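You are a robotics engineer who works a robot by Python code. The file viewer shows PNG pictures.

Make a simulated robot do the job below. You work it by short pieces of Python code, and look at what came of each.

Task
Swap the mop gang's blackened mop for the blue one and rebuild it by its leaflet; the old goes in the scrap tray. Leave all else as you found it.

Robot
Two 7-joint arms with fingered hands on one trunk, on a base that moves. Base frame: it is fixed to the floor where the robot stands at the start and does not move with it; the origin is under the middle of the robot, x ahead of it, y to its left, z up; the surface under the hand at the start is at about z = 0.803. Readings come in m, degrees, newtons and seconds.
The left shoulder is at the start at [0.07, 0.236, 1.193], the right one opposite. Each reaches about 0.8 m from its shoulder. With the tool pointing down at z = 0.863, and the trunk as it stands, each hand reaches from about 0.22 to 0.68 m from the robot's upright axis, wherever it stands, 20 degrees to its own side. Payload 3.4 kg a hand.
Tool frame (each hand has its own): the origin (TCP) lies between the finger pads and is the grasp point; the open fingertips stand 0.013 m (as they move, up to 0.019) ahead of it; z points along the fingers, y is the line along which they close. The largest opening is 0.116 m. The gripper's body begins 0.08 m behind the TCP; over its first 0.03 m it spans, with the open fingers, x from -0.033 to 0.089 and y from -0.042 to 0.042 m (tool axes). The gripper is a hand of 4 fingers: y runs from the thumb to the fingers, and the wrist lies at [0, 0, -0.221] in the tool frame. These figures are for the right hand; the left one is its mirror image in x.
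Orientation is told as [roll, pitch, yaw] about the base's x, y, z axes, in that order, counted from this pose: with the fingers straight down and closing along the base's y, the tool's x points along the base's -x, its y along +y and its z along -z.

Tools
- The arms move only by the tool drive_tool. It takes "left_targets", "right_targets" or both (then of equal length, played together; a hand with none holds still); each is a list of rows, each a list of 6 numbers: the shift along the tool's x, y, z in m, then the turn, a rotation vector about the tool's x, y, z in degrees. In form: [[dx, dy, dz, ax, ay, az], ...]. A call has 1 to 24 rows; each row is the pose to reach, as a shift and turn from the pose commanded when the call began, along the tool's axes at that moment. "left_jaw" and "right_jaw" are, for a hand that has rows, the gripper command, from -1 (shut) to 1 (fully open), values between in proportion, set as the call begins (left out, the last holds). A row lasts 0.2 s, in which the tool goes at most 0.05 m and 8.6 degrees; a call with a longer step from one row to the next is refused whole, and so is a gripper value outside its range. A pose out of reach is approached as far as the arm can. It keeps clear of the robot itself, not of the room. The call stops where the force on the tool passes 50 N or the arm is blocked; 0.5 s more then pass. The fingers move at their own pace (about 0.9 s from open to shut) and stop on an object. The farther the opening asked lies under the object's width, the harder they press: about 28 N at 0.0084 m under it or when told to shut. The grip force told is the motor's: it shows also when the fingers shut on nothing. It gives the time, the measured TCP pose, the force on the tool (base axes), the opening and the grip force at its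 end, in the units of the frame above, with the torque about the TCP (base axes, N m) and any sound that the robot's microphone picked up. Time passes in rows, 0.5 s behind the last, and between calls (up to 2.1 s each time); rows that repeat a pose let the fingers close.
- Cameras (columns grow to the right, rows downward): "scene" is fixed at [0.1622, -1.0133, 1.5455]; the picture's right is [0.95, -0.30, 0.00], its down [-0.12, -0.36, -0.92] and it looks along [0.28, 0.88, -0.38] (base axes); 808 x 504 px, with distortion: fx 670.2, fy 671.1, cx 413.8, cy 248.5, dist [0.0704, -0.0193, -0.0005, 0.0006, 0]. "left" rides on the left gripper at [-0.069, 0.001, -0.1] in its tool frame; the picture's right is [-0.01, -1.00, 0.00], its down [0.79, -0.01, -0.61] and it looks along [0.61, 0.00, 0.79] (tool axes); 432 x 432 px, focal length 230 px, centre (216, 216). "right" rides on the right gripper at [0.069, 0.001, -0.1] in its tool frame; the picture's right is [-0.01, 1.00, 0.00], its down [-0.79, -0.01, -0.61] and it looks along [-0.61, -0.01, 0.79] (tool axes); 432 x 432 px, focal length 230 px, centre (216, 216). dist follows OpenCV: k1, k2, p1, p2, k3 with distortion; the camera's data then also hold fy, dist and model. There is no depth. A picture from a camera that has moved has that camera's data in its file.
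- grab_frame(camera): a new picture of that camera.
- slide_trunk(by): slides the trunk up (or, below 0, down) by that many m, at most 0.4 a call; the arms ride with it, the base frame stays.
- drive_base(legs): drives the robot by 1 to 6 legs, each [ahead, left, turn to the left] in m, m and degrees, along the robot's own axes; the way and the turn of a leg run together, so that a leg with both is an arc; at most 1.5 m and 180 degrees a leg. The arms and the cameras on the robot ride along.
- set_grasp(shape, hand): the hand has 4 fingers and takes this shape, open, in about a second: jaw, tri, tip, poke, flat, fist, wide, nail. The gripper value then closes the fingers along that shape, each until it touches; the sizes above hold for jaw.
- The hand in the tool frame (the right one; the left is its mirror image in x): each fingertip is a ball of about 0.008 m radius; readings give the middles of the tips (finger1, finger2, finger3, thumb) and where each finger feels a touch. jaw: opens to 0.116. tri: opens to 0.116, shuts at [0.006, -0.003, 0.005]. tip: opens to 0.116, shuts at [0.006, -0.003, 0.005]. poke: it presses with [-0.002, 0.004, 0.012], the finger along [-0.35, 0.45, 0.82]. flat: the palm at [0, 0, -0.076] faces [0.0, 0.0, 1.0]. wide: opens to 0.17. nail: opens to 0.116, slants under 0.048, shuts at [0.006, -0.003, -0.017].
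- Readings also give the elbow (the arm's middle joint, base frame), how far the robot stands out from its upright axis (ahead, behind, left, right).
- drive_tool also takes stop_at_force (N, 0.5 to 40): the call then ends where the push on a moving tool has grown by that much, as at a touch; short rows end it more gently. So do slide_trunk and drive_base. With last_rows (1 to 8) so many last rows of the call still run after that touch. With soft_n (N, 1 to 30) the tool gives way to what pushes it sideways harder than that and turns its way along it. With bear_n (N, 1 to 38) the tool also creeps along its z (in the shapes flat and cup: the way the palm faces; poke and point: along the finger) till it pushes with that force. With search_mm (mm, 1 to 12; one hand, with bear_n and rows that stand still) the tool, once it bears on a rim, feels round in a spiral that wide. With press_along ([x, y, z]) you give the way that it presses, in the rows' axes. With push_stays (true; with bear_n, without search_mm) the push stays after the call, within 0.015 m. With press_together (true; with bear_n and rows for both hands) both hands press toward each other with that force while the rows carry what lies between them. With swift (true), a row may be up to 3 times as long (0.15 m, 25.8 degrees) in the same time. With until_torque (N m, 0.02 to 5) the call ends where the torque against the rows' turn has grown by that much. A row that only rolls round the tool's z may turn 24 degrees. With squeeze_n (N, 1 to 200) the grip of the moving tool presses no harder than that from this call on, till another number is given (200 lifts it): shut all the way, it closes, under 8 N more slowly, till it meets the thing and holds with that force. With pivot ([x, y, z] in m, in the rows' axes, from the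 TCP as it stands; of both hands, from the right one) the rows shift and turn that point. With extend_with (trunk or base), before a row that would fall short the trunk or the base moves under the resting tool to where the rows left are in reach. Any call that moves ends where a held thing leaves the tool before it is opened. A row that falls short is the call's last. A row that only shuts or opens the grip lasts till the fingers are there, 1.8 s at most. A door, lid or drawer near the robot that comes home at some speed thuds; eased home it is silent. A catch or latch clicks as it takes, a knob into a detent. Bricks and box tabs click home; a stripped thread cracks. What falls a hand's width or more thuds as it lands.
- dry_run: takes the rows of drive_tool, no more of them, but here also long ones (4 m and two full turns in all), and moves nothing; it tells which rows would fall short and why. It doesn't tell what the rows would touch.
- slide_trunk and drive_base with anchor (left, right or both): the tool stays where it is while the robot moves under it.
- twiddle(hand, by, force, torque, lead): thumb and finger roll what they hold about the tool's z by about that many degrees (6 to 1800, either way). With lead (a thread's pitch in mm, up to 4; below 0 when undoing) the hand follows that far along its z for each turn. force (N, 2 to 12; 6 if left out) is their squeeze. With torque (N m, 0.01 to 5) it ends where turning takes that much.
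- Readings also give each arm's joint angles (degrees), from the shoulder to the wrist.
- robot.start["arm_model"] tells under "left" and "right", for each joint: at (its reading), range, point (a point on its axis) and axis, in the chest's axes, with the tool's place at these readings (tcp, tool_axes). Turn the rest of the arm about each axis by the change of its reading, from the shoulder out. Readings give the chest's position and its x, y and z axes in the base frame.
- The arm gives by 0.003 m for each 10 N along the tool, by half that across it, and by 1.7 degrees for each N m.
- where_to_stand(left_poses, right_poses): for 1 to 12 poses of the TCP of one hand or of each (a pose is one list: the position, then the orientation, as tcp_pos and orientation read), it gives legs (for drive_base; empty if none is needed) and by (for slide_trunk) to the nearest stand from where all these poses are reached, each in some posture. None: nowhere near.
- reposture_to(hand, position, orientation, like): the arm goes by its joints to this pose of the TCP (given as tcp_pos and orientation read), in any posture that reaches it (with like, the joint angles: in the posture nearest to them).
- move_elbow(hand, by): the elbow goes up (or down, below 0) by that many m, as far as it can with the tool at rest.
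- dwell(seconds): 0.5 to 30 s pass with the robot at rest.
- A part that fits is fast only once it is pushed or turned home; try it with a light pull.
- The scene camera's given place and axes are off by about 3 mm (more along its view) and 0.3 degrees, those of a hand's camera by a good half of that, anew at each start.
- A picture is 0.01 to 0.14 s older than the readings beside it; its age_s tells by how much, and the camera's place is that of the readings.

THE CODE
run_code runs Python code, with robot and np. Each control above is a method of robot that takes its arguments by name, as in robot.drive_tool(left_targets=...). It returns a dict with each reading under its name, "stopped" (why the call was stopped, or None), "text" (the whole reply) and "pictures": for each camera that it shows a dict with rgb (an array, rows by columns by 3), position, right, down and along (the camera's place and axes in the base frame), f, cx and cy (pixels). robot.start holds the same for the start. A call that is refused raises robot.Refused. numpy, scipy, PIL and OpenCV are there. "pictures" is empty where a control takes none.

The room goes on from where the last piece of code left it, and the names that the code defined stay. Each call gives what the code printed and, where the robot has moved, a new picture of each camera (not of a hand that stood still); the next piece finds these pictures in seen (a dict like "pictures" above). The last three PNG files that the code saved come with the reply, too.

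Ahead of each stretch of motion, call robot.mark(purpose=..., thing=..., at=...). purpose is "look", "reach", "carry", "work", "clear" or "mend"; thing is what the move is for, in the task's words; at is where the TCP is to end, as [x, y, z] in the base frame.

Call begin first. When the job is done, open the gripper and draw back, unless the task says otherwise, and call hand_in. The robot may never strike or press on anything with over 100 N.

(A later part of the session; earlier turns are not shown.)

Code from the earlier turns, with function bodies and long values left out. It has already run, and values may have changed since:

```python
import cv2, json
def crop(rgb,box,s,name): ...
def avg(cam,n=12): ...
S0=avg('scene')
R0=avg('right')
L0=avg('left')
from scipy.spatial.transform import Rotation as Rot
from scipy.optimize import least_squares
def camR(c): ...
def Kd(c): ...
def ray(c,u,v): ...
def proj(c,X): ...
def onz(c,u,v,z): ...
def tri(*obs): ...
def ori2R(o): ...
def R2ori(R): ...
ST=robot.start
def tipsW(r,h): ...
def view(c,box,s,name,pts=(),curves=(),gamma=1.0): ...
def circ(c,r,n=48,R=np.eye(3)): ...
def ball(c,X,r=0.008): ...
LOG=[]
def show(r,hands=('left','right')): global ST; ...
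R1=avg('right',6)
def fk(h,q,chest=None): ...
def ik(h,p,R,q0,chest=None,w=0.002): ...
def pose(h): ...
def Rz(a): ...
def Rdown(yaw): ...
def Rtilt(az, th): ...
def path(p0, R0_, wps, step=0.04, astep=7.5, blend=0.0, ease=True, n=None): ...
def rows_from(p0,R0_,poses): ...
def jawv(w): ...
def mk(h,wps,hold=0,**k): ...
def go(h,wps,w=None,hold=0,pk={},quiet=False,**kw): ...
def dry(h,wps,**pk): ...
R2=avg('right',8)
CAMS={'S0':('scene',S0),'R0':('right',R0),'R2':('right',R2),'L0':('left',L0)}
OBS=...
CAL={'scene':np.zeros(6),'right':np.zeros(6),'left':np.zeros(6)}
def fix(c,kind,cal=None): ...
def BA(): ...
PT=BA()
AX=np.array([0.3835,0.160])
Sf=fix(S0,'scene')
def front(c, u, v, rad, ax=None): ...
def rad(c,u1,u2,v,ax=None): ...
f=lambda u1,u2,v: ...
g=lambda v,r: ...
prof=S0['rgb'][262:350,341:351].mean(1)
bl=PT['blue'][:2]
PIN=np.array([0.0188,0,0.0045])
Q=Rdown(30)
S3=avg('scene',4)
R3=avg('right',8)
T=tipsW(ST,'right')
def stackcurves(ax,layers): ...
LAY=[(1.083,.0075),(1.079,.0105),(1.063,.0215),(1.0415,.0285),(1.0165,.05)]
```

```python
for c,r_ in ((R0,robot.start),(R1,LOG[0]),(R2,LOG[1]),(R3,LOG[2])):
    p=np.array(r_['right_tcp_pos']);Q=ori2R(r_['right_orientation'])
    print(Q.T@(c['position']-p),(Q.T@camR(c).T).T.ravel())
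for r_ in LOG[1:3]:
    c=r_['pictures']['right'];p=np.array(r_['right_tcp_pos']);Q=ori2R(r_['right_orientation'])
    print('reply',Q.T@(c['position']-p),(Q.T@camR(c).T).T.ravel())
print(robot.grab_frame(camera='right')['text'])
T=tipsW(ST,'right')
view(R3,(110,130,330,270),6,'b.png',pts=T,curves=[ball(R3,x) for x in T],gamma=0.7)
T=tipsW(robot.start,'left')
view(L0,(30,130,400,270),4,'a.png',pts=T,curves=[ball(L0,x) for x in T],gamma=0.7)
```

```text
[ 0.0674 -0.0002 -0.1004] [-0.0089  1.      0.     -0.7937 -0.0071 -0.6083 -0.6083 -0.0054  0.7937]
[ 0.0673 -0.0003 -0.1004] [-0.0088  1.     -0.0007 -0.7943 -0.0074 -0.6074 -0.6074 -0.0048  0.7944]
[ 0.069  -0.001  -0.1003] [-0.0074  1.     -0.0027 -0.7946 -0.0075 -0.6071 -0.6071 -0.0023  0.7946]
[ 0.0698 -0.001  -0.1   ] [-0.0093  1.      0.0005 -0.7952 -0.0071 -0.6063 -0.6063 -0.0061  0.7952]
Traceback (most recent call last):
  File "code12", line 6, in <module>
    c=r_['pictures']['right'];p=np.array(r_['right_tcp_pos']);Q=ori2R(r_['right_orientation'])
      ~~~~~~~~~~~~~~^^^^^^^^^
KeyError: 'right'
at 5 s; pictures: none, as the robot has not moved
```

```python
g=robot.grab_frame(camera='right');print(g['text'],g['taken']); print({k:v for k,v in g['pictures']['right'].items() if k!='rgb'})
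print({k:v for k,v in R3.items() if k!='rgb'})
print({k:v for k,v in seen['right'].items() if k!='rgb'})
print(LOG[2]['text'])
c=L0;p=np.array(robot.start['left_tcp_pos']);Q=ori2R(robot.start['left_orientation']);print(Q.T@(c['position']-p),(Q.T@camR(c).T).T.ravel())
T=tipsW(ST,'right')
view(R3,(110,130,330,270),6,'b.png',pts=T,curves=[ball(R3,x) for x in T],gamma=0.7)
T=tipsW(robot.start,'left')
view(L0,(30,130,400,270),4,'a.png',pts=T,curves=[ball(L0,x) for x in T],gamma=0.7)
```

```text
taken 
{'position': array([0.3373, 0.1328, 1.1946]), 'right': array([-0.4934,  0.8697,  0.0047]), 'down': array([0.6922, 0.3894, 0.6077]), 'along': array([ 0.5267,  0.3031, -0.7942]), 'f': 230.2, 'cx': 216.0, 'cy': 216.0, 'age_s': 0.053}
{'position': array([0.3373, 0.1328, 1.1946]), 'right': array([-0.4934,  0.8697,  0.0047]), 'down': array([0.6922, 0.3894, 0.6077]), 'along': array([ 0.5267,  0.3031, -0.7942]), 'f': 230.2, 'cx': 216.0, 'cy': 216.0, 'age_s': 0.053}
{'position': array([0.3373, 0.1328, 1.1946]), 'right': array([-0.4934,  0.8697,  0.0047]), 'down': array([0.6922, 0.3894, 0.6077]), 'along': array([ 0.5267,  0.3031, -0.7942]), 'f': 230.2, 'cx': 216.0, 'cy': 216.0, 'age_s': 0.053}
clock: 5.0
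left_tcp_pos: [0.3324, 0.3975, 1.2481]
left_orientation: [0.0, 0.1, 0.2]
left_force: [-0.4, -0.1, 0.9]
left_ft_torque: [0.0, -0.02, -0.04]
left_width: 0.116
left_gripper_force: 0.0
left_shape: jaw
left_fingertips: [[-0.0194, 0.0667, 0.0046], [0.0186, 0.066, 0.0043], [0.0192, -0.066, 0.0047], [-0.0192, -0.0665, 0.005]]
left_joint angles: [11.8, 118.5, 20.5, 101.0, -53.0, 113.2, -68.7]
left_elbow: [0.0663, 0.4723, 1.337]
right_tcp_pos: [0.3971, 0.1692, 1.0947]
right_orientation: [0.3, -0.1, 30.1]
right_force: [-0.4, -0.6, -0.4]
right_ft_torque: [0.03, 0.02, -0.04]
right_width: 0.0377
right_gripper_force: 0.1
right_shape: tip
right_fingertips: [[0.0187, 0.0272, 0.005], [-0.0195, 0.0276, 0.0055], [-0.0193, -0.0271, 0.0043], [0.0192, -0.0271, 0.005]]
right_joint angles: [119.9, -18.7, -101.4, 59.4, -54.9, 87.2, 134.3]
right_elbow: [0.2914, -0.1224, 1.3128]
right joints allow a turn about the tool's z of: [30.0, -310.0]
trunk travel left (down, up): [-0.7, 0.24]
robot x, y, heading: [0.0002, -0.0021, 0.0]
stands out: [0.452, 0.263, 0.547, 0.3]
chest position: [0.0033, 0.0022, 1.1931]
chest axes: [[1.0, 0.0, -0.002], [0.0, 1.0, -0.0021], [0.002, 0.0021, 1.0]]
[-0.0679  0.0001 -0.1025] [-0.0062 -1.     -0.0026  0.7958 -0.0033 -0.6055  0.6055 -0.0058  0.7958]
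at 5 s; pictures: b.png, a.png
```

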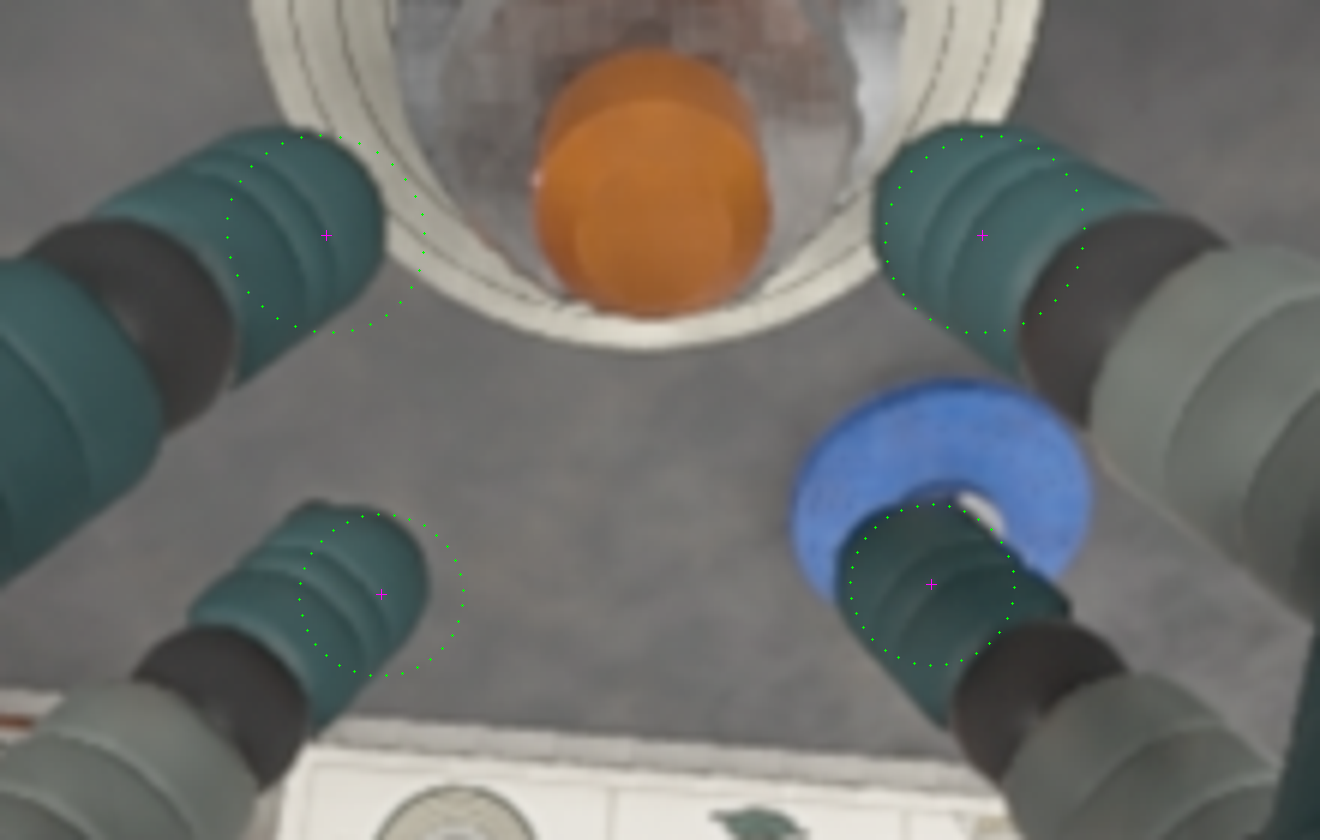

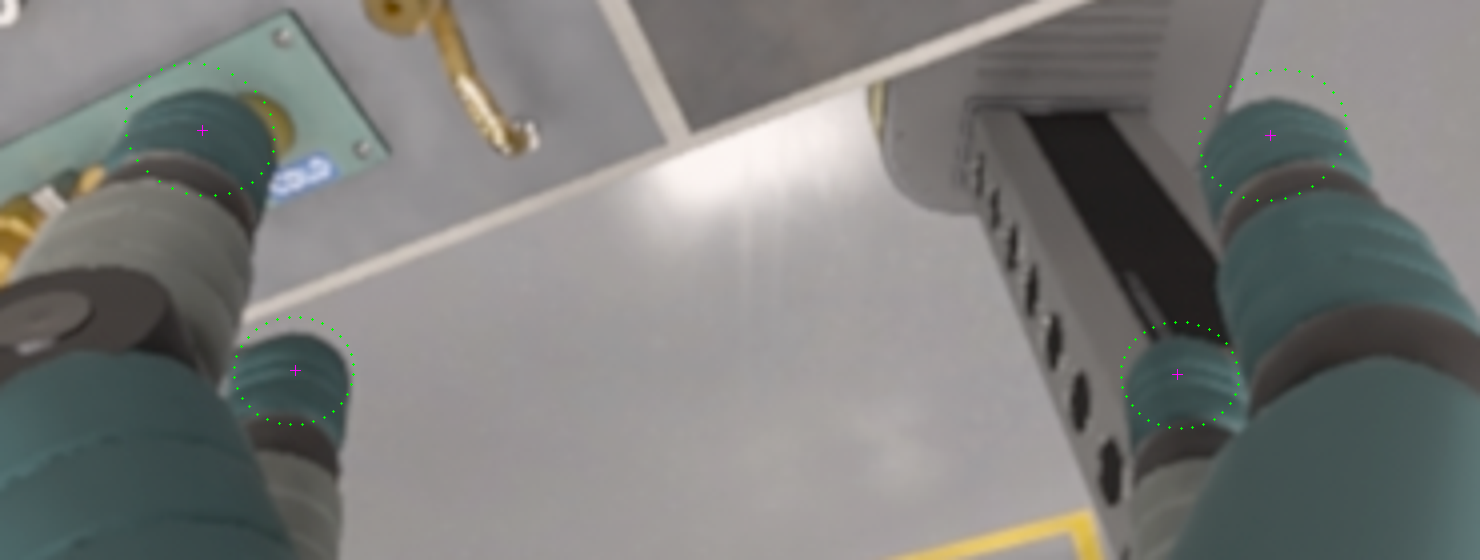

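```python
def ortho(M): U,_,Vt=np.linalg.svd(np.array(M,float)); return U@Vt
MOUNT={'right':(np.array([0.069,0.0011,-0.1]),ortho([[-0.0085,1,-0.0005],[-0.7945,-0.0072,-0.6073],[-0.6073,-0.005,0.7945]])),
       'left':(np.array([-0.069,0.0008,-0.1]),ortho([[-0.0062,-1,-0.002],[0.7950,-0.0045,-0.6065],[0.6065,-0.005,0.7950]]))}
def mounted(c,h,r_=None):
    r_=r_ or ST
    p=np.array(r_[h+'_tcp_pos']);Q=ori2R(r_[h+'_orientation']);d=dict(c);d['given']=c
    d['position']=p+Q@MOUNT[h][0]; d['right'],d['down'],d['along']=MOUNT[h][1]@Q.T; d['tcp']=(p,Q); return d
M0=mounted(R0,'right',robot.start);M2=mounted(R2,'right',LOG[1]);M3=mounted(R3,'right',LOG[2])
from scipy.ndimage import map_coordinates,gaussian_filter1d
def edges(c,C,cen,ch,sign,W=3,mask=None):
    # strongest edge across the projected curve; ch: rgb->scalar; sign: change going outward
    I=ch(c['rgb'].astype(float)); p=proj(c,C); t=np.roll(p,-1,0)-np.roll(p,1,0); n=np.c_[t[:,1],-t[:,0]]; n/=np.linalg.norm(n,axis=1)[:,None]
    n*=np.sign(((p-proj(c,cen)[0])*n).sum(1))[:,None]; s=np.arange(-W,W+.01,.1); out=[]
    for i,(a,b) in enumerate(zip(p,n)):
        if mask is not None and not mask(a): continue
        q=a+s[:,None]*b
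        if q.min()<2 or q[:,0].max()>I.shape[1]-2 or q[:,1].max()>I.shape[0]-2: continue
        g=gaussian_filter1d(map_coordinates(I,[q[:,1]-.5,q[:,0]-.5],order=1),5,order=1,mode='nearest')
        g=g*sign if sign else abs(g); k=np.argmax(g)
        if 2<k<len(s)-3 and g[k]>0.25: out.append(q[k])
    return np.array(out)
def rays(c,uv):
    K,d=Kd(c); p=cv2.undistortPoints(np.array(uv,float)[:,None,:],K,d)[:,0]; r=np.c_[p,np.ones(len(p))]@camR(c); return r/np.linalg.norm(r,axis=1)[:,None]
def plane(c,uv,z):
    r=rays(c,uv); return c['position']+r*((z-c['position'][2])/r[:,2])[:,None]
def fitc(c,cen,r_,ch,sign,W=3,mask=None,free='r',it=2):
    cen=np.array(cen,float)
    for _ in range(it):
        e=edges(c,circ(cen,r_,120),cen,ch,sign,W,mask)
        def f(x):
            z=x[2] if free=='z' else cen[2]; rr=x[2] if free=='r' else r_
            return (np.linalg.norm(plane(c,e,z)[:,:2]-x[:2],axis=1)-rr)*1000
        s=least_squares(f,[cen[0],cen[1],cen[2] if free=='z' else r_],loss='cauchy',f_scale=0.3,x_scale=0.001)
        cen[:2]=s.x[:2]
        if free=='z':cen[2]=s.x[2]
        if free=='r':r_=s.x[2]
        W=min(W,2.5)
    return cen,round(float(r_),5),len(e),round(float(np.median(abs(s.fun))),2)
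gray=lambda a:a.mean(2); orange=lambda a:a[...,0]-a[...,2]; blue=lambda a:a[...,2]-a[...,0]; red=lambda a:a[...,0]-a[...,1]
for nm,cs in (('mount',(M0,M2,M3)),('given',(R0,R2,R3))):
  for z in (1.008,1.012,1.016):
    for c in cs: print(nm,z,fitc(c,[*AX,z],.05,gray,-1,W=5))
print(tri((M0,200+906/5,108/5),(M2,160+555/9,45+995/9),(M3,110+655/6,130+240/6)))
print(tri((M2,160+555/9,45+995/9),(M3,110+655/6,130+240/6)))
```

```text
mount 1.008 (array([0.3857, 0.1654, 1.008 ]), 0.04887, 74, 0.62)
mount 1.008 (array([0.3862, 0.1642, 1.008 ]), 0.05184, 118, 0.11)
mount 1.008 (array([0.3842, 0.1626, 1.008 ]), 0.04921, 87, 0.73)
mount 1.012 (array([0.3837, 0.1663, 1.012 ]), 0.05122, 79, 0.17)
mount 1.012 (array([0.3852, 0.1635, 1.012 ]), 0.05096, 116, 0.1)
mount 1.012 (array([0.3831, 0.1622, 1.012 ]), 0.04838, 83, 0.6)
mount 1.016 (array([0.3839, 0.1645, 1.016 ]), 0.05068, 79, 0.14)
mount 1.016 (array([0.3842, 0.1629, 1.016 ]), 0.05008, 116, 0.1)
mount 1.016 (array([0.3839, 0.1643, 1.016 ]), 0.05, 111, 0.08)
given 1.008 (array([0.3878, 0.1641, 1.008 ]), 0.04893, 77, 0.63)
given 1.008 (array([0.387 , 0.1629, 1.008 ]), 0.05191, 116, 0.12)
given 1.008 (array([0.3862, 0.1631, 1.008 ]), 0.05221, 113, 0.08)
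given 1.012 (array([0.3859, 0.165 , 1.012 ]), 0.05123, 79, 0.15)
given 1.012 (array([0.386 , 0.1622, 1.012 ]), 0.05102, 116, 0.11)
given 1.012 (array([0.3851, 0.1624, 1.012 ]), 0.05109, 112, 0.07)
given 1.016 (array([0.386 , 0.1631, 1.016 ]), 0.05066, 79, 0.15)
given 1.016 (array([0.385 , 0.1616, 1.016 ]), 0.05014, 116, 0.09)
given 1.016 (array([0.3841, 0.1618, 1.016 ]), 0.04998, 112, 0.08)
(array([0.3825, 0.1624, 1.0846]), [array([1.03, 0.85]), array([ 0.47, -0.55]), array([-1.74, -1.76])])
(array([0.3801, 0.1613, 1.0919]), [array([0.91, 0.03]), array([-1.28, -0.03])])
at 5 s; pictures: none, as the robot has not moved
```

```python
print(onz(M3,110+655/6,130+240/6,1.083),fitc(M3,[0.3839,0.1643,1.079],.0105,orange,-1,W=3,mask=lambda a:a[1]>165))
CMD={'right':(np.array([0.3981,0.1695,1.0947]),Rdown(30)),'left':(np.array(robot.start['left_tcp_pos']),ori2R(robot.start['left_orientation']))}
def mk(h,wps,hold=0,pre=0,**k):
    p0,Q0=CMD[h]; ps=path(p0,Q0,wps,**k) if wps else []; ps=[(p0,Q0)]*pre+ps; ps+=[ps[-1]]*hold
    return rows_from(p0,Q0,ps),ps[-1]
def go(h,wps,w=None,hold=0,pre=0,pk={},**kw):
    rows,end=mk(h,wps,hold,pre,**pk); a={h+'_targets':rows}
    if w is not None: a[h+'_jaw']=jawv(w)
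    r=robot.drive_tool(**a,**kw); print(len(rows),'rows'); show(r,(h,))
    free=r['stopped'] is None and not any(k in kw for k in('soft_n','bear_n'))
    print('  off command, mm',((pose(h)[0]-end[0])*1000).round(1))
    CMD[h]=end if free else pose(h)
    return r
def dry(h,wps,**pk):
    r=robot.dry_run(**{h+'_targets':mk(h,wps,**pk)[0]}); print(r['text'])
def snap(h,n=8): return mounted(avg(h,n),h)
AXR=np.array([0.3838,0.1640])
Q=Rdown(30);PIN=np.array([0.019,0,0.0048])
r=go('right',[(np.r_[AXR,1.0745]-Q@PIN,Q)],pk=dict(n=2))
M4=snap('right');T=tipsW(ST,'right');print(T)
print(fitc(M4,[*AXR,1.079],.0105,orange,-1,W=3,mask=lambda a:a[1]>180))
view(M4,(126,90,306,270),6,'b.png',pts=T,curves=stackcurves(AXR,LAY),gamma=.7)
```

```text
[0.3835 0.1641 1.083 ] (array([0.3831, 0.1638, 1.079 ]), 0.01076, 61, 0.12)
2 rows
t 5.9 stopped: None
right {'tcp_pos': [0.3993, 0.1722, 1.0796], 'orientation': [0.3, -0.1, 30.1], 'force': [0.2, -1.2, 0.5], 'ft_torque': [-0.01, -0.01, -0.01], 'width': 0.0377, 'gripper_force': 0.1, 'shape': 'tip', 'fingertips': [[0.0187, 0.0272, 0.005], [-0.0195, 0.0276, 0.0055], [-0.0193, -0.0271, 0.0043], [0.0192, -0.0271, 0.005]], 'joint angles': [118.4, -19.6, -102.6, 58.9, -55.6, 85.8, 134.2], 'elbow': [0.2925, -0.121, 1.304]}
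{"right joints allow a turn about the tool's z of": [10.0, -310.0], 'trunk travel left (down, up)': [-0.7, 0.24], 'robot x, y, heading': [0.0002, -0.0021, 0.0], 'chest position': [0.0033, 0.0023, 1.1931]}
  off command, mm [-1.  -1.3  0.3]
right noise 3.6037683130284286
[[0.3695 0.1864 1.0747]
 [0.4023 0.2059 1.0743]
 [0.4296 0.1585 1.0752]
 [0.3963 0.1392 1.0744]]
(array([0.3821, 0.1633, 1.079 ]), 0.01116, 43, 0.06)
at 6 s; pictures: scene, right, b.png
```

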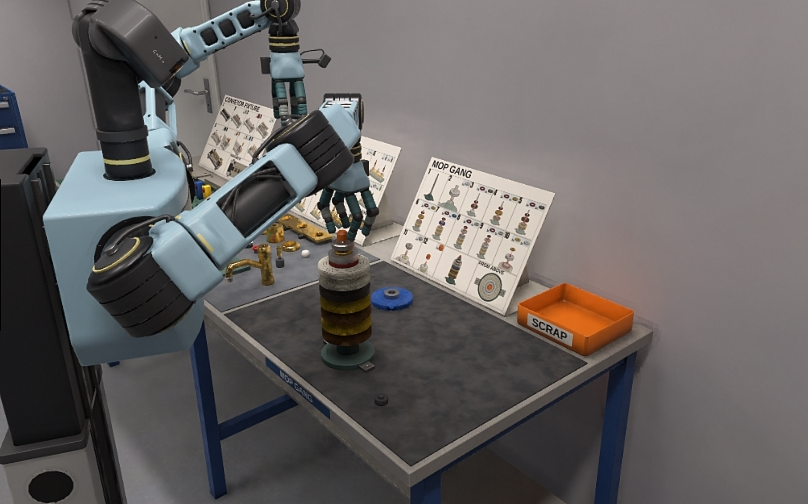

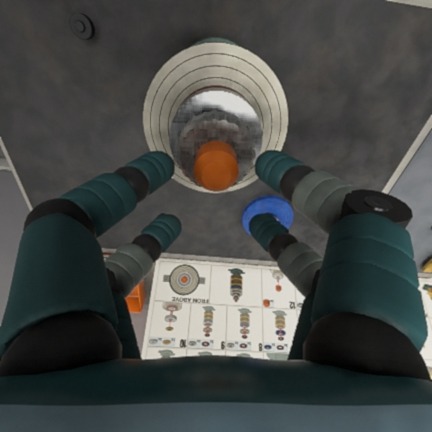

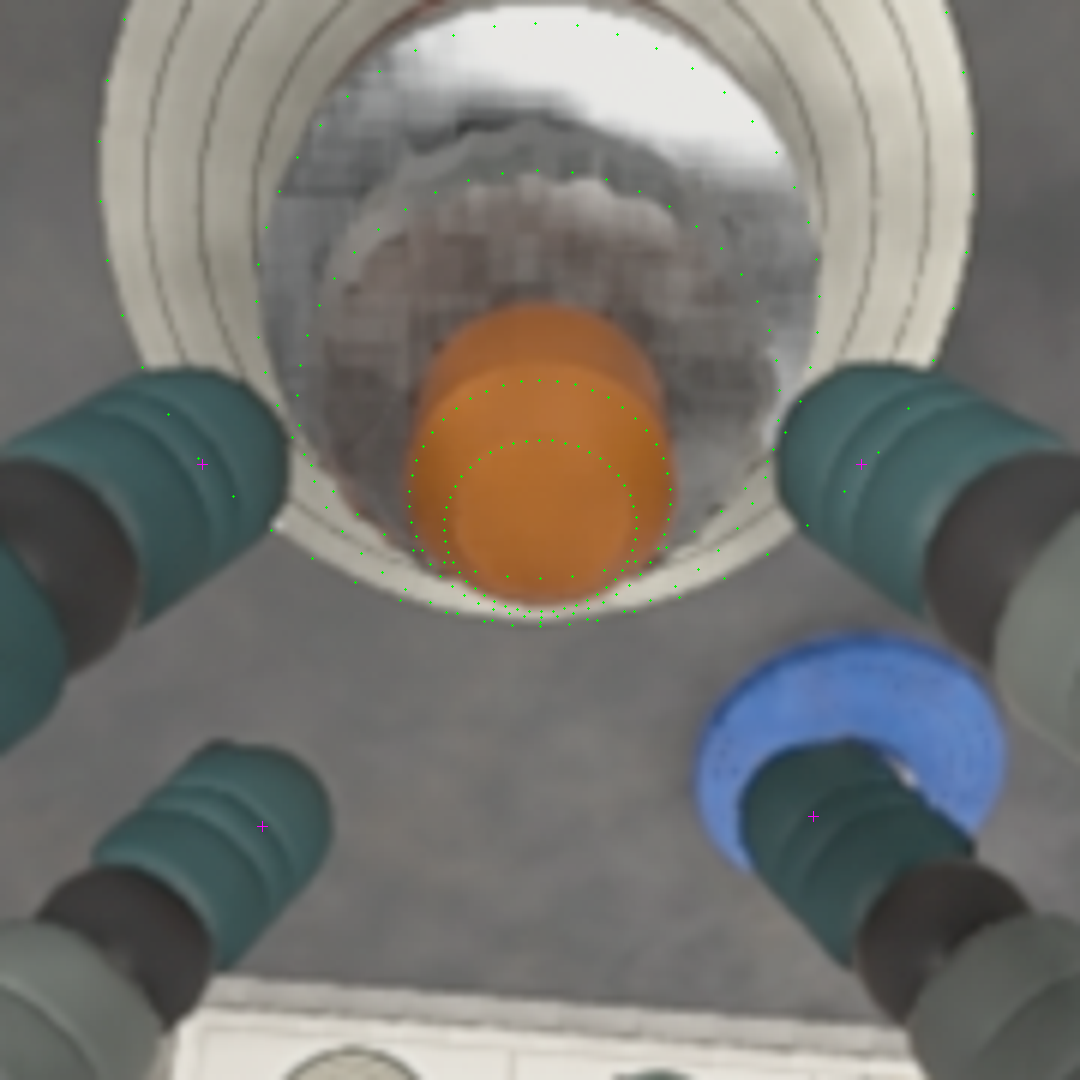

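```python
r=go('right',[],w=0.012,pre=2)
print(r['text'])
M5=snap('right');T=tipsW(ST,'right');print(T)
view(M5,(126,90,306,270),6,'b.png',pts=T,gamma=.7)
```

```text
2 rows
t 7.2 stopped: None
right {'tcp_pos': [0.3985, 0.1706, 1.0807], 'orientation': [0.3, -0.1, 29.9], 'force': [-0.2, -0.7, 3.6], 'mean force': [-0.61, -0.02, 0.82], 'ft_torque': [-0.03, 0.06, -0.06], 'width': 0.0135, 'gripper_force': 4.9, 'shape': 'tip', 'fingertips': [[0.0177, 0.0155, 0.005], [-0.019, 0.0077, 0.0019], [-0.0194, -0.0078, 0.0016], [0.0187, -0.0145, 0.0045]], 'touch': [[0.0177, 0.0104, 0.0074], None, None, [0.0167, -0.0103, 0.0075]], 'joint angles': [118.5, -19.6, -102.5, 58.7, -55.5, 86.0, 134.1], 'elbow': [0.2892, -0.1184, 1.3092]}
{"right joints allow a turn about the tool's z of": [10.0, -310.0], 'trunk travel left (down, up)': [-0.7, 0.24], 'robot x, y, heading': [0.0002, -0.0021, 0.0], 'chest position': [0.0017, 0.0025, 1.1943]}
  off command, mm [-1.8 -2.9  1.4]
clock: 7.2
left_tcp_pos: [0.3321, 0.3974, 1.2481]
left_orientation: [0.0, 0.0, 0.2]
left_force: [-0.3, 0.4, 0.0]
left_mean force: [0.16, -0.06, -0.12]
left_ft_torque: [-0.02, 0.0, 0.02]
left_width: 0.116
left_gripper_force: 0.0
left_shape: jaw
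left_fingertips: [[-0.0194, 0.0667, 0.0046], [0.0186, 0.066, 0.0043], [0.0192, -0.066, 0.0047], [-0.0192, -0.0665, 0.005]]
left_joint angles: [11.7, 118.6, 20.5, 101.0, -53.0, 113.1, -68.8]
left_elbow: [0.0639, 0.4706, 1.3353]
right_tcp_pos: [0.3985, 0.1706, 1.0807]
right_orientation: [0.3, -0.1, 29.9]
right_force: [-0.2, -0.7, 3.6]
right_mean force: [-0.61, -0.02, 0.82]
right_ft_torque: [-0.03, 0.06, -0.06]
right_width: 0.0135
right_gripper_force: 4.9
right_shape: tip
right_fingertips: [[0.0177, 0.0155, 0.005], [-0.019, 0.0077, 0.0019], [-0.0194, -0.0078, 0.0016], [0.0187, -0.0145, 0.0045]]
right_touch: [[0.0177, 0.0104, 0.0074], -, -, [0.0167, -0.0103, 0.0075]]
right_joint angles: [118.5, -19.6, -102.5, 58.7, -55.5, 86.0, 134.1]
right_elbow: [0.2892, -0.1184, 1.3092]
right joints allow a turn about the tool's z of: [10.0, -310.0]
trunk travel left (down, up): [-0.7, 0.24]
robot x, y, heading: [0.0002, -0.0021, 0.0]
stands out: [0.449, 0.263, 0.547, 0.301]
chest position: [0.0017, 0.0025, 1.1943]
chest axes: [[1.0, 0.0, -0.0015], [0.0, 1.0, -0.002], [0.0015, 0.002, 1.0]]
right noise 2.3419001697709945
[[0.3754 0.1752 1.0758]
 [0.4111 0.1868 1.0789]
 [0.4192 0.1735 1.0791]
 [0.3895 0.1487 1.0761]]
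at 7 s; pictures: scene, right, b.png
```

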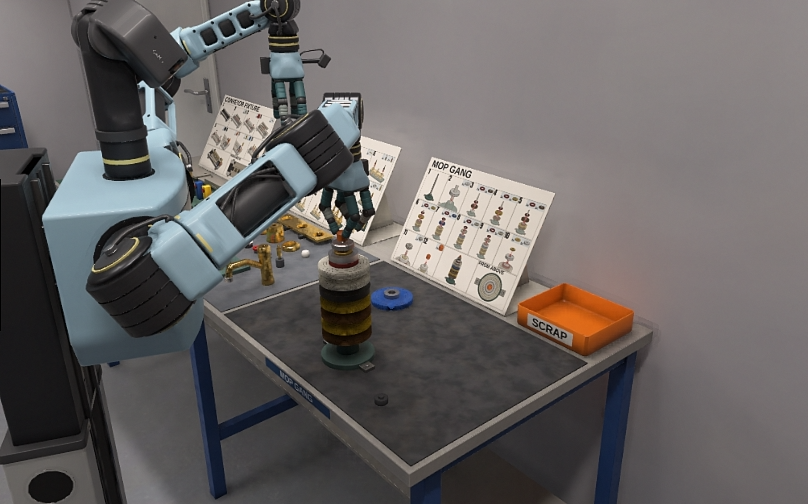

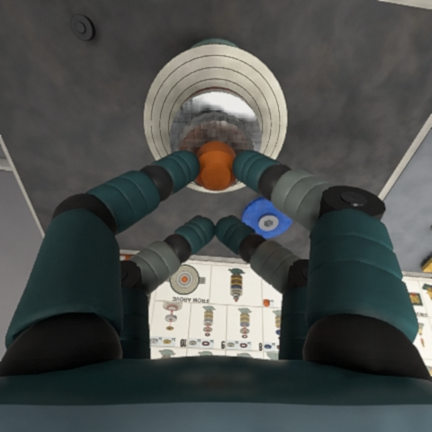

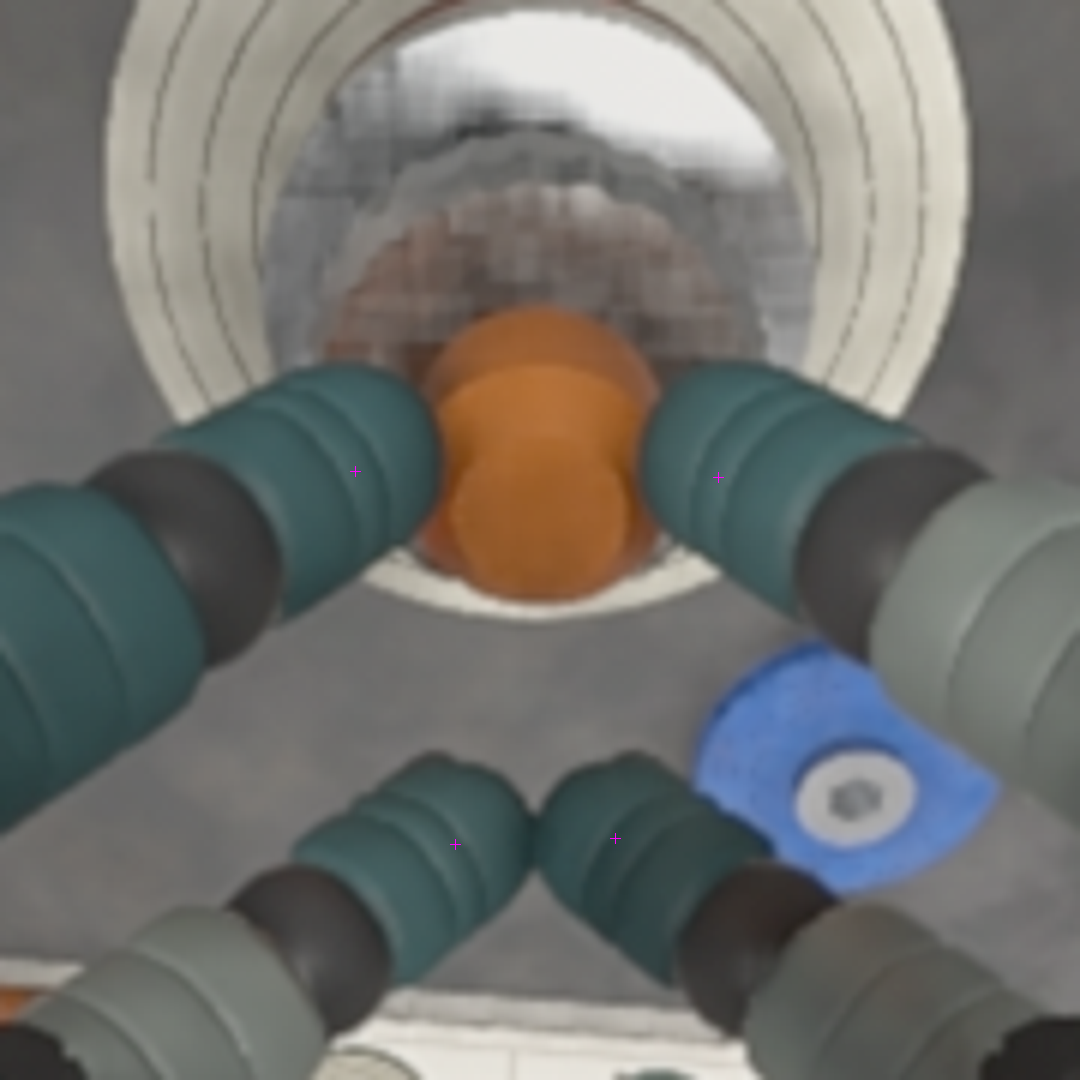

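```python
S5=avg('scene',6)
view(fix(S5,'scene'),(318,205,378,270),16,'a.png',pts=T,gamma=.7)
view(fix(S0,'scene'),(318,205,378,270),16,'c.png',pts=T,gamma=.7,curves=stackcurves(AX,LAY[:3]))
print(tri((R0,200+906/5,108/5),(R2,160+555/9,45+995/9),(R3,110+655/6,130+240/6),(M4['given'],126+542/6,90+517/6),(M5['given'],126+541/6,90+513/6)))
```

```text
scene noise 0.6629252143129807
(array([0.3841, 0.1612, 1.083 ]), [array([0.46, 0.38]), array([ 0.19, -0.48]), array([-1.07,  0.01]), array([ 0.6 , -3.41]), array([-0.21,  2.9 ])])
at 7 s; pictures: a.png, c.png
```

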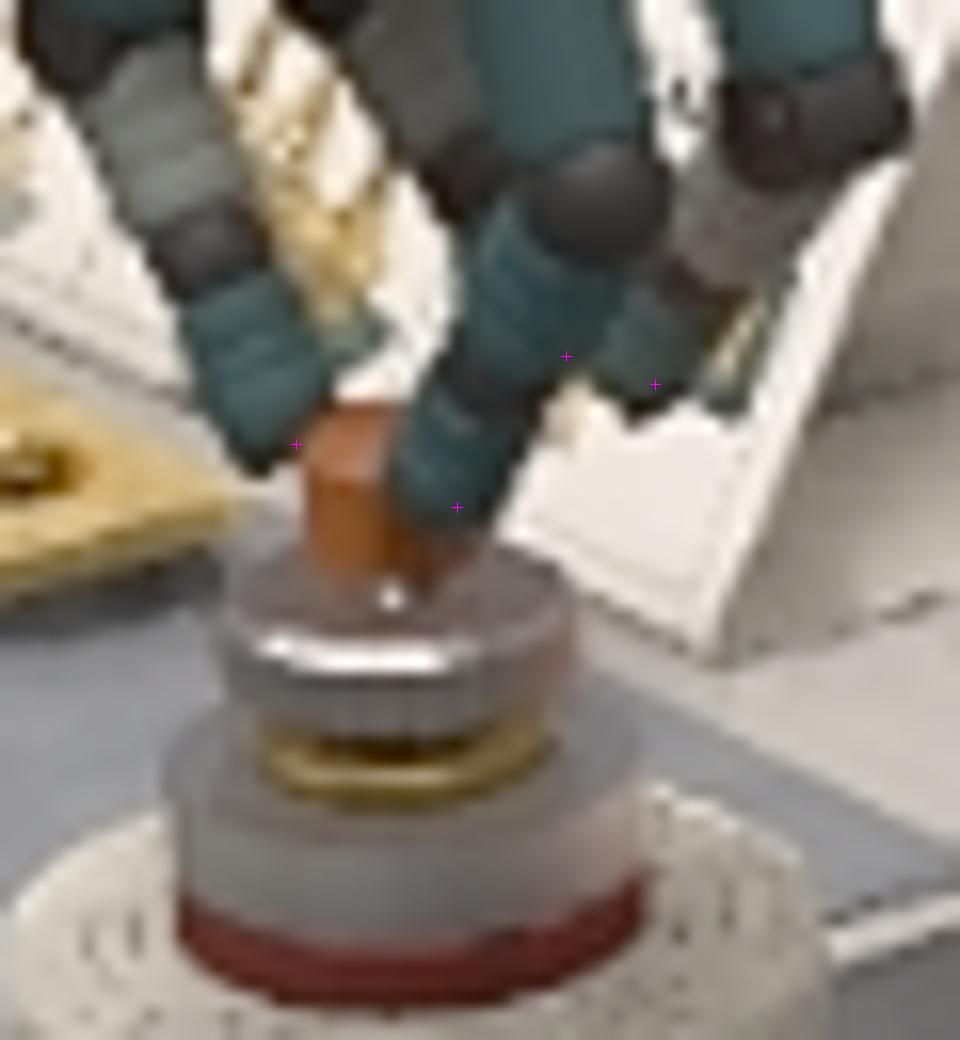

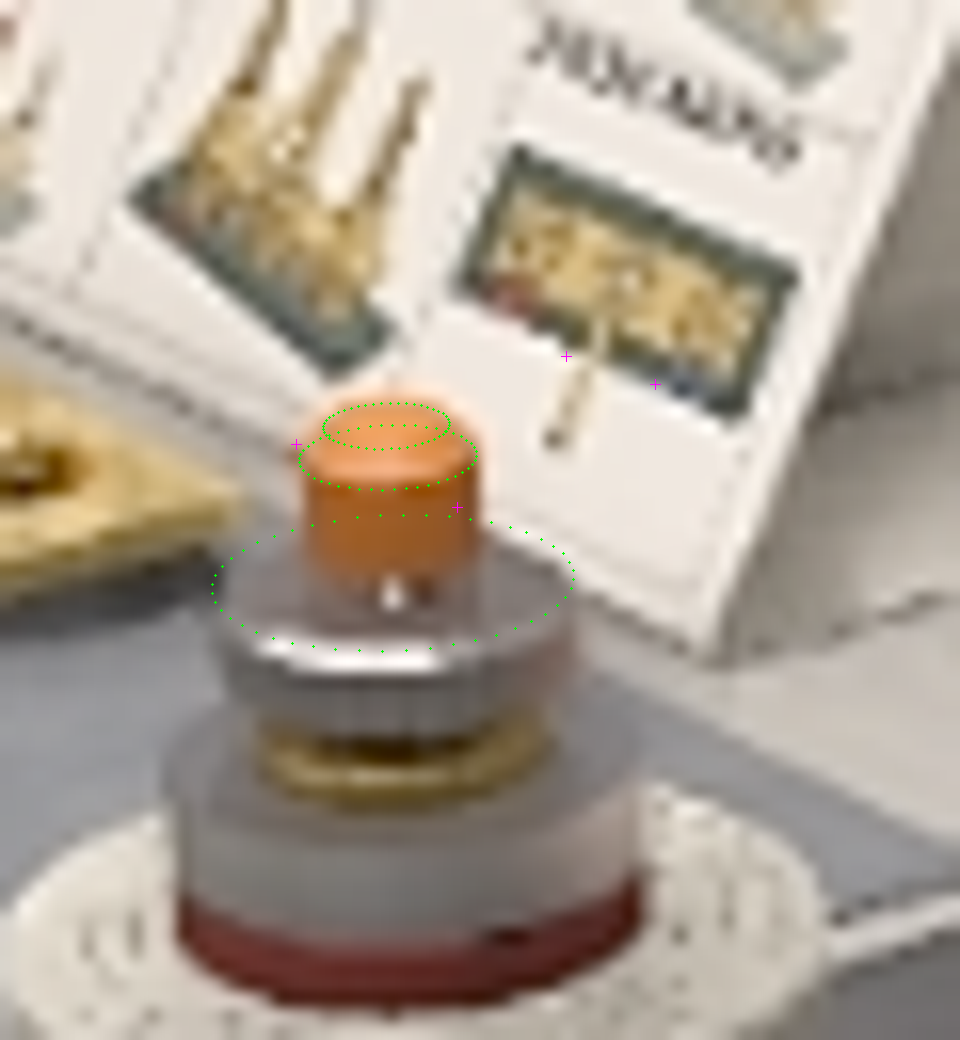

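```python
robot.mark(purpose='mend',thing='orange cap',at=[0.400,0.173,1.0725])
p,Q=CMD['right']
r=go('right',[(p+[0,0,-0.007],Q)],w=0.028,pre=1,pk=dict(n=2))
r=go('right',[],w=0.0,pre=2,squeeze_n=20)
M6=snap('right');T=tipsW(ST,'right');print(T)
view(M6,(126,90,306,270),6,'b.png',pts=T,gamma=.7)
view(fix(avg('scene',4),'scene'),(318,205,378,270),16,'a.png',pts=T,gamma=.7)
```

```text
3 rows
t 9.0 stopped: None
right {'tcp_pos': [0.398, 0.1706, 1.0743], 'orientation': [0.2, -0.2, 30.1], 'force': [0.2, 0.0, 0.9], 'ft_torque': [-0.02, -0.01, 0.01], 'width': 0.0282, 'gripper_force': 0.1, 'shape': 'tip', 'fingertips': [[0.0195, 0.0218, 0.0055], [-0.0192, 0.0226, 0.005], [-0.0188, -0.0222, 0.0046], [0.019, -0.0222, 0.0045]], 'joint angles': [117.9, -19.5, -103.0, 59.6, -55.9, 85.0, 134.5], 'elbow': [0.2943, -0.1162, 1.3065]}
{"right joints allow a turn about the tool's z of": [10.0, -310.0], 'trunk travel left (down, up)': [-0.7, 0.24], 'robot x, y, heading': [0.0002, -0.0021, 0.0], 'chest position': [0.0032, 0.0026, 1.1941]}
  off command, mm [-2.3 -2.9  2. ]
2 rows
t 10.4 stopped: None
right {'tcp_pos': [0.3977, 0.1707, 1.074], 'orientation': [0.3, -0.2, 30.1], 'force': [-1.3, 0.8, 0.2], 'mean force': [-0.2, 0.01, 0.03], 'ft_torque': [0.0, 0.01, -0.01], 'width': 0.012, 'gripper_force': 8.4, 'shape': 'tip', 'fingertips': [[0.0186, 0.0164, 0.0047], [-0.0191, 0.0061, 0.0038], [-0.0188, -0.0061, 0.0039], [0.0182, -0.0154, 0.004]], 'touch': [[0.0177, 0.0112, 0.0061], None, None, [0.0169, -0.0104, 0.0042]], 'joint angles': [117.9, -19.5, -103.0, 59.7, -55.9, 85.0, 134.6], 'elbow': [0.2939, -0.1193, 1.3031]}
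{"right joints allow a turn about the tool's z of": [20.0, -310.0], 'trunk travel left (down, up)': [-0.7, 0.24], 'robot x, y, heading': [0.0002, -0.0021, 0.0], 'chest position': [0.0031, 0.0027, 1.1941]}
  off command, mm [-2.6 -2.8  1.7]
right noise 3.315142161411603
[[0.3734 0.1756 1.0693]
 [0.4112 0.1856 1.0703]
 [0.417  0.1749 1.0701]
 [0.3897 0.1483 1.0699]]
scene noise 0.6025201603977367
at 10 s; pictures: scene, right, b.png, a.png
```

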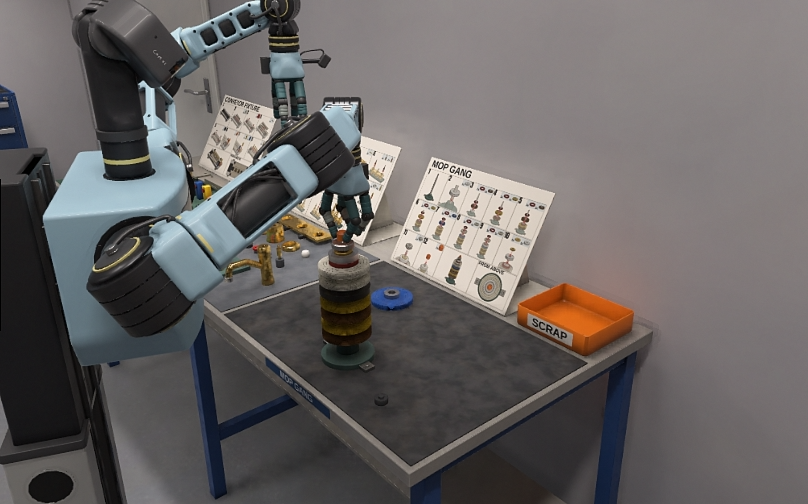

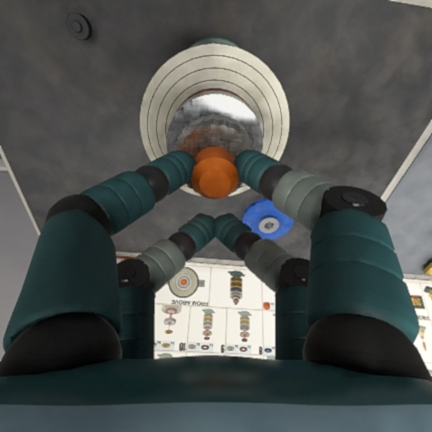

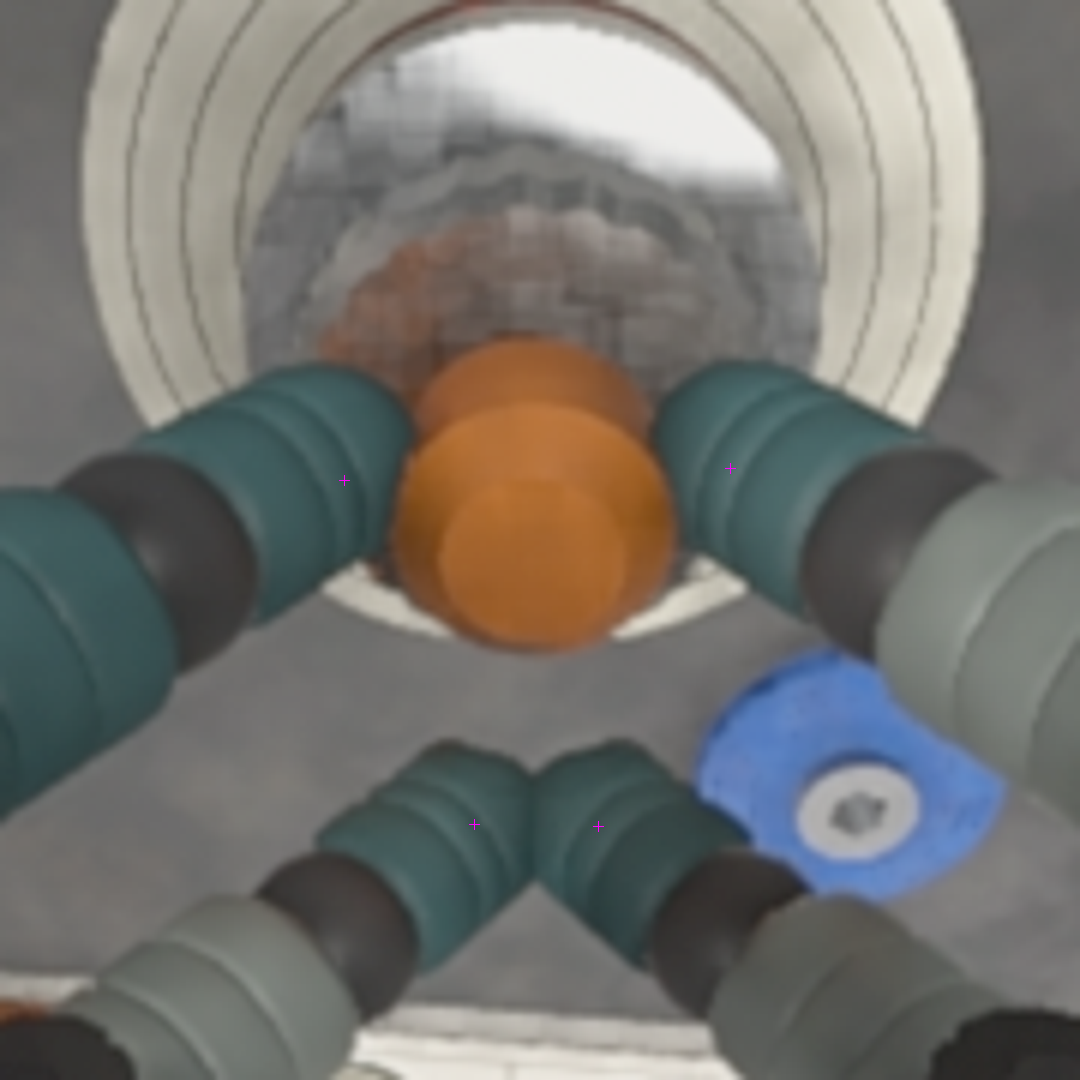

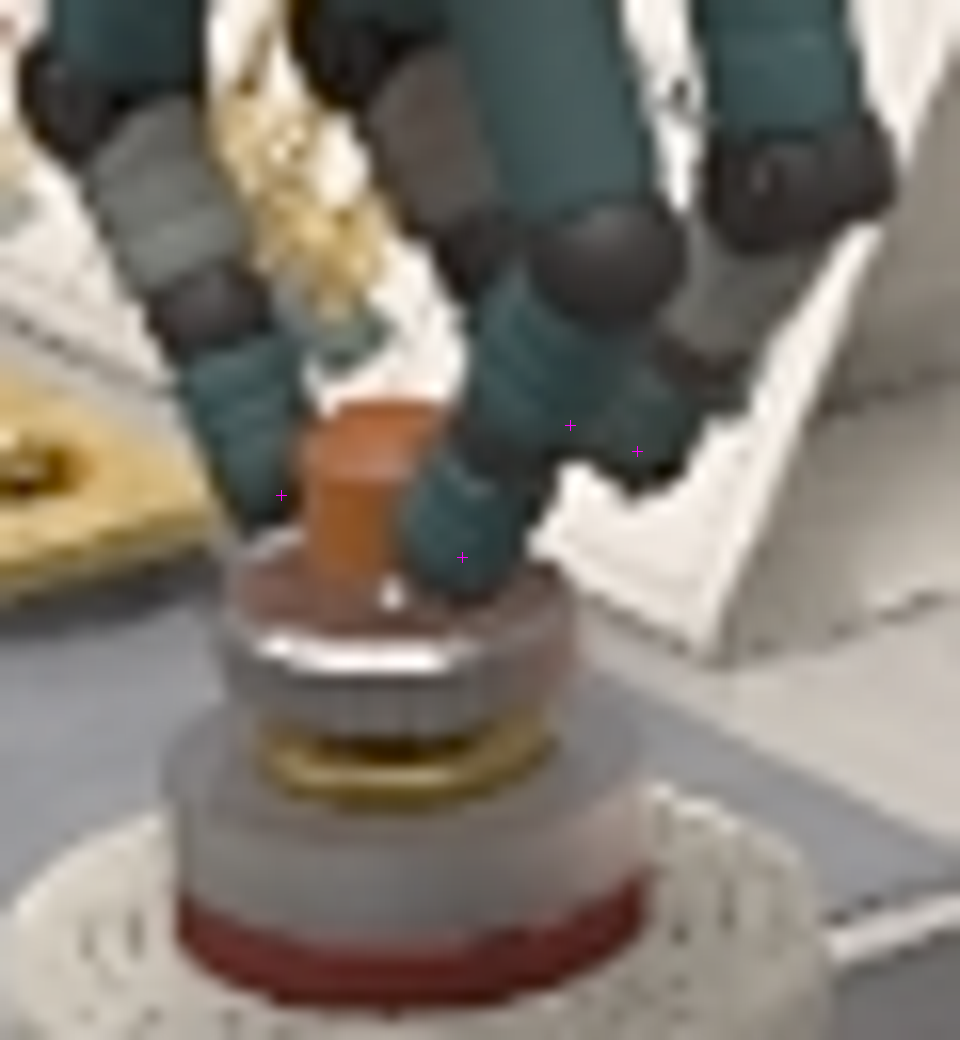

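```python
CAPG=dict(tcp=pose('right'),cmd=CMD['right'],img=M6)
robot.mark(purpose='work',thing='orange cap',at=[0.398,0.171,1.104])
p,Q=CMD['right']
r=go('right',[(p+[0,0,0.03],Q)],pk=dict(n=6,ease=False),stop_at_force=20)
print(r['text'].split('right_tcp')[0][:100], r.get('sound'))
M7=snap('right');T=tipsW(ST,'right');print(T)
view(M7,(126,60,306,240),6,'b.png',pts=T,gamma=.7)
view(fix(avg('scene',4),'scene'),(318,195,378,270),14,'a.png',pts=T,gamma=.7)
```

```text
6 rows
t 12.1 stopped: None
right {'tcp_pos': [0.3993, 0.1723, 1.1047], 'orientation': [0.3, -0.2, 30.1], 'force': [-0.4, 0.7, 0.1], 'ft_torque': [0.02, 0.0, 0.0], 'width': 0.0117, 'gripper_force': 9.0, 'shape': 'tip', 'fingertips': [[0.0187, 0.0149, 0.0043], [-0.0191, 0.0061, 0.0038], [-0.0188, -0.0061, 0.0039], [0.0182, -0.0154, 0.004]], 'touch': [[0.0167, 0.0103, 0.0036], None, None, [0.0168, -0.0103, 0.0036]], 'joint angles': [118.2, -19.9, -98.1, 55.7, -58.2, 90.5, 133.9], 'elbow': [0.2887, -0.1137, 1.307]}
{"right joints allow a turn about the tool's z of": [0.0, -310.0], 'trunk travel left (down, up)': [-0.7, 0.24], 'robot x, y, heading': [0.0002, -0.0021, 0.0], 'chest position': [0.0031, 0.0026, 1.1936], 'heard': 'pop'}
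  off command, mm [-1.  -1.2  2.4]
clock: 12.1
left_tcp_pos: [0.3328, 0.3983, 1.2487]
left_orientation: [0.0, 0.1, 0.2]
left_force: [0. None
right noise 3.560796075644696
[[0.3757 0.1758 1.1004]
 [0.4128 0.1872 1.101 ]
 [0.4186 0.1765 1.1008]
 [0.3913 0.1499 1.1006]]
scene noise 0.6025652008462787
at 12 s; pictures: scene, right, b.png, a.png
```

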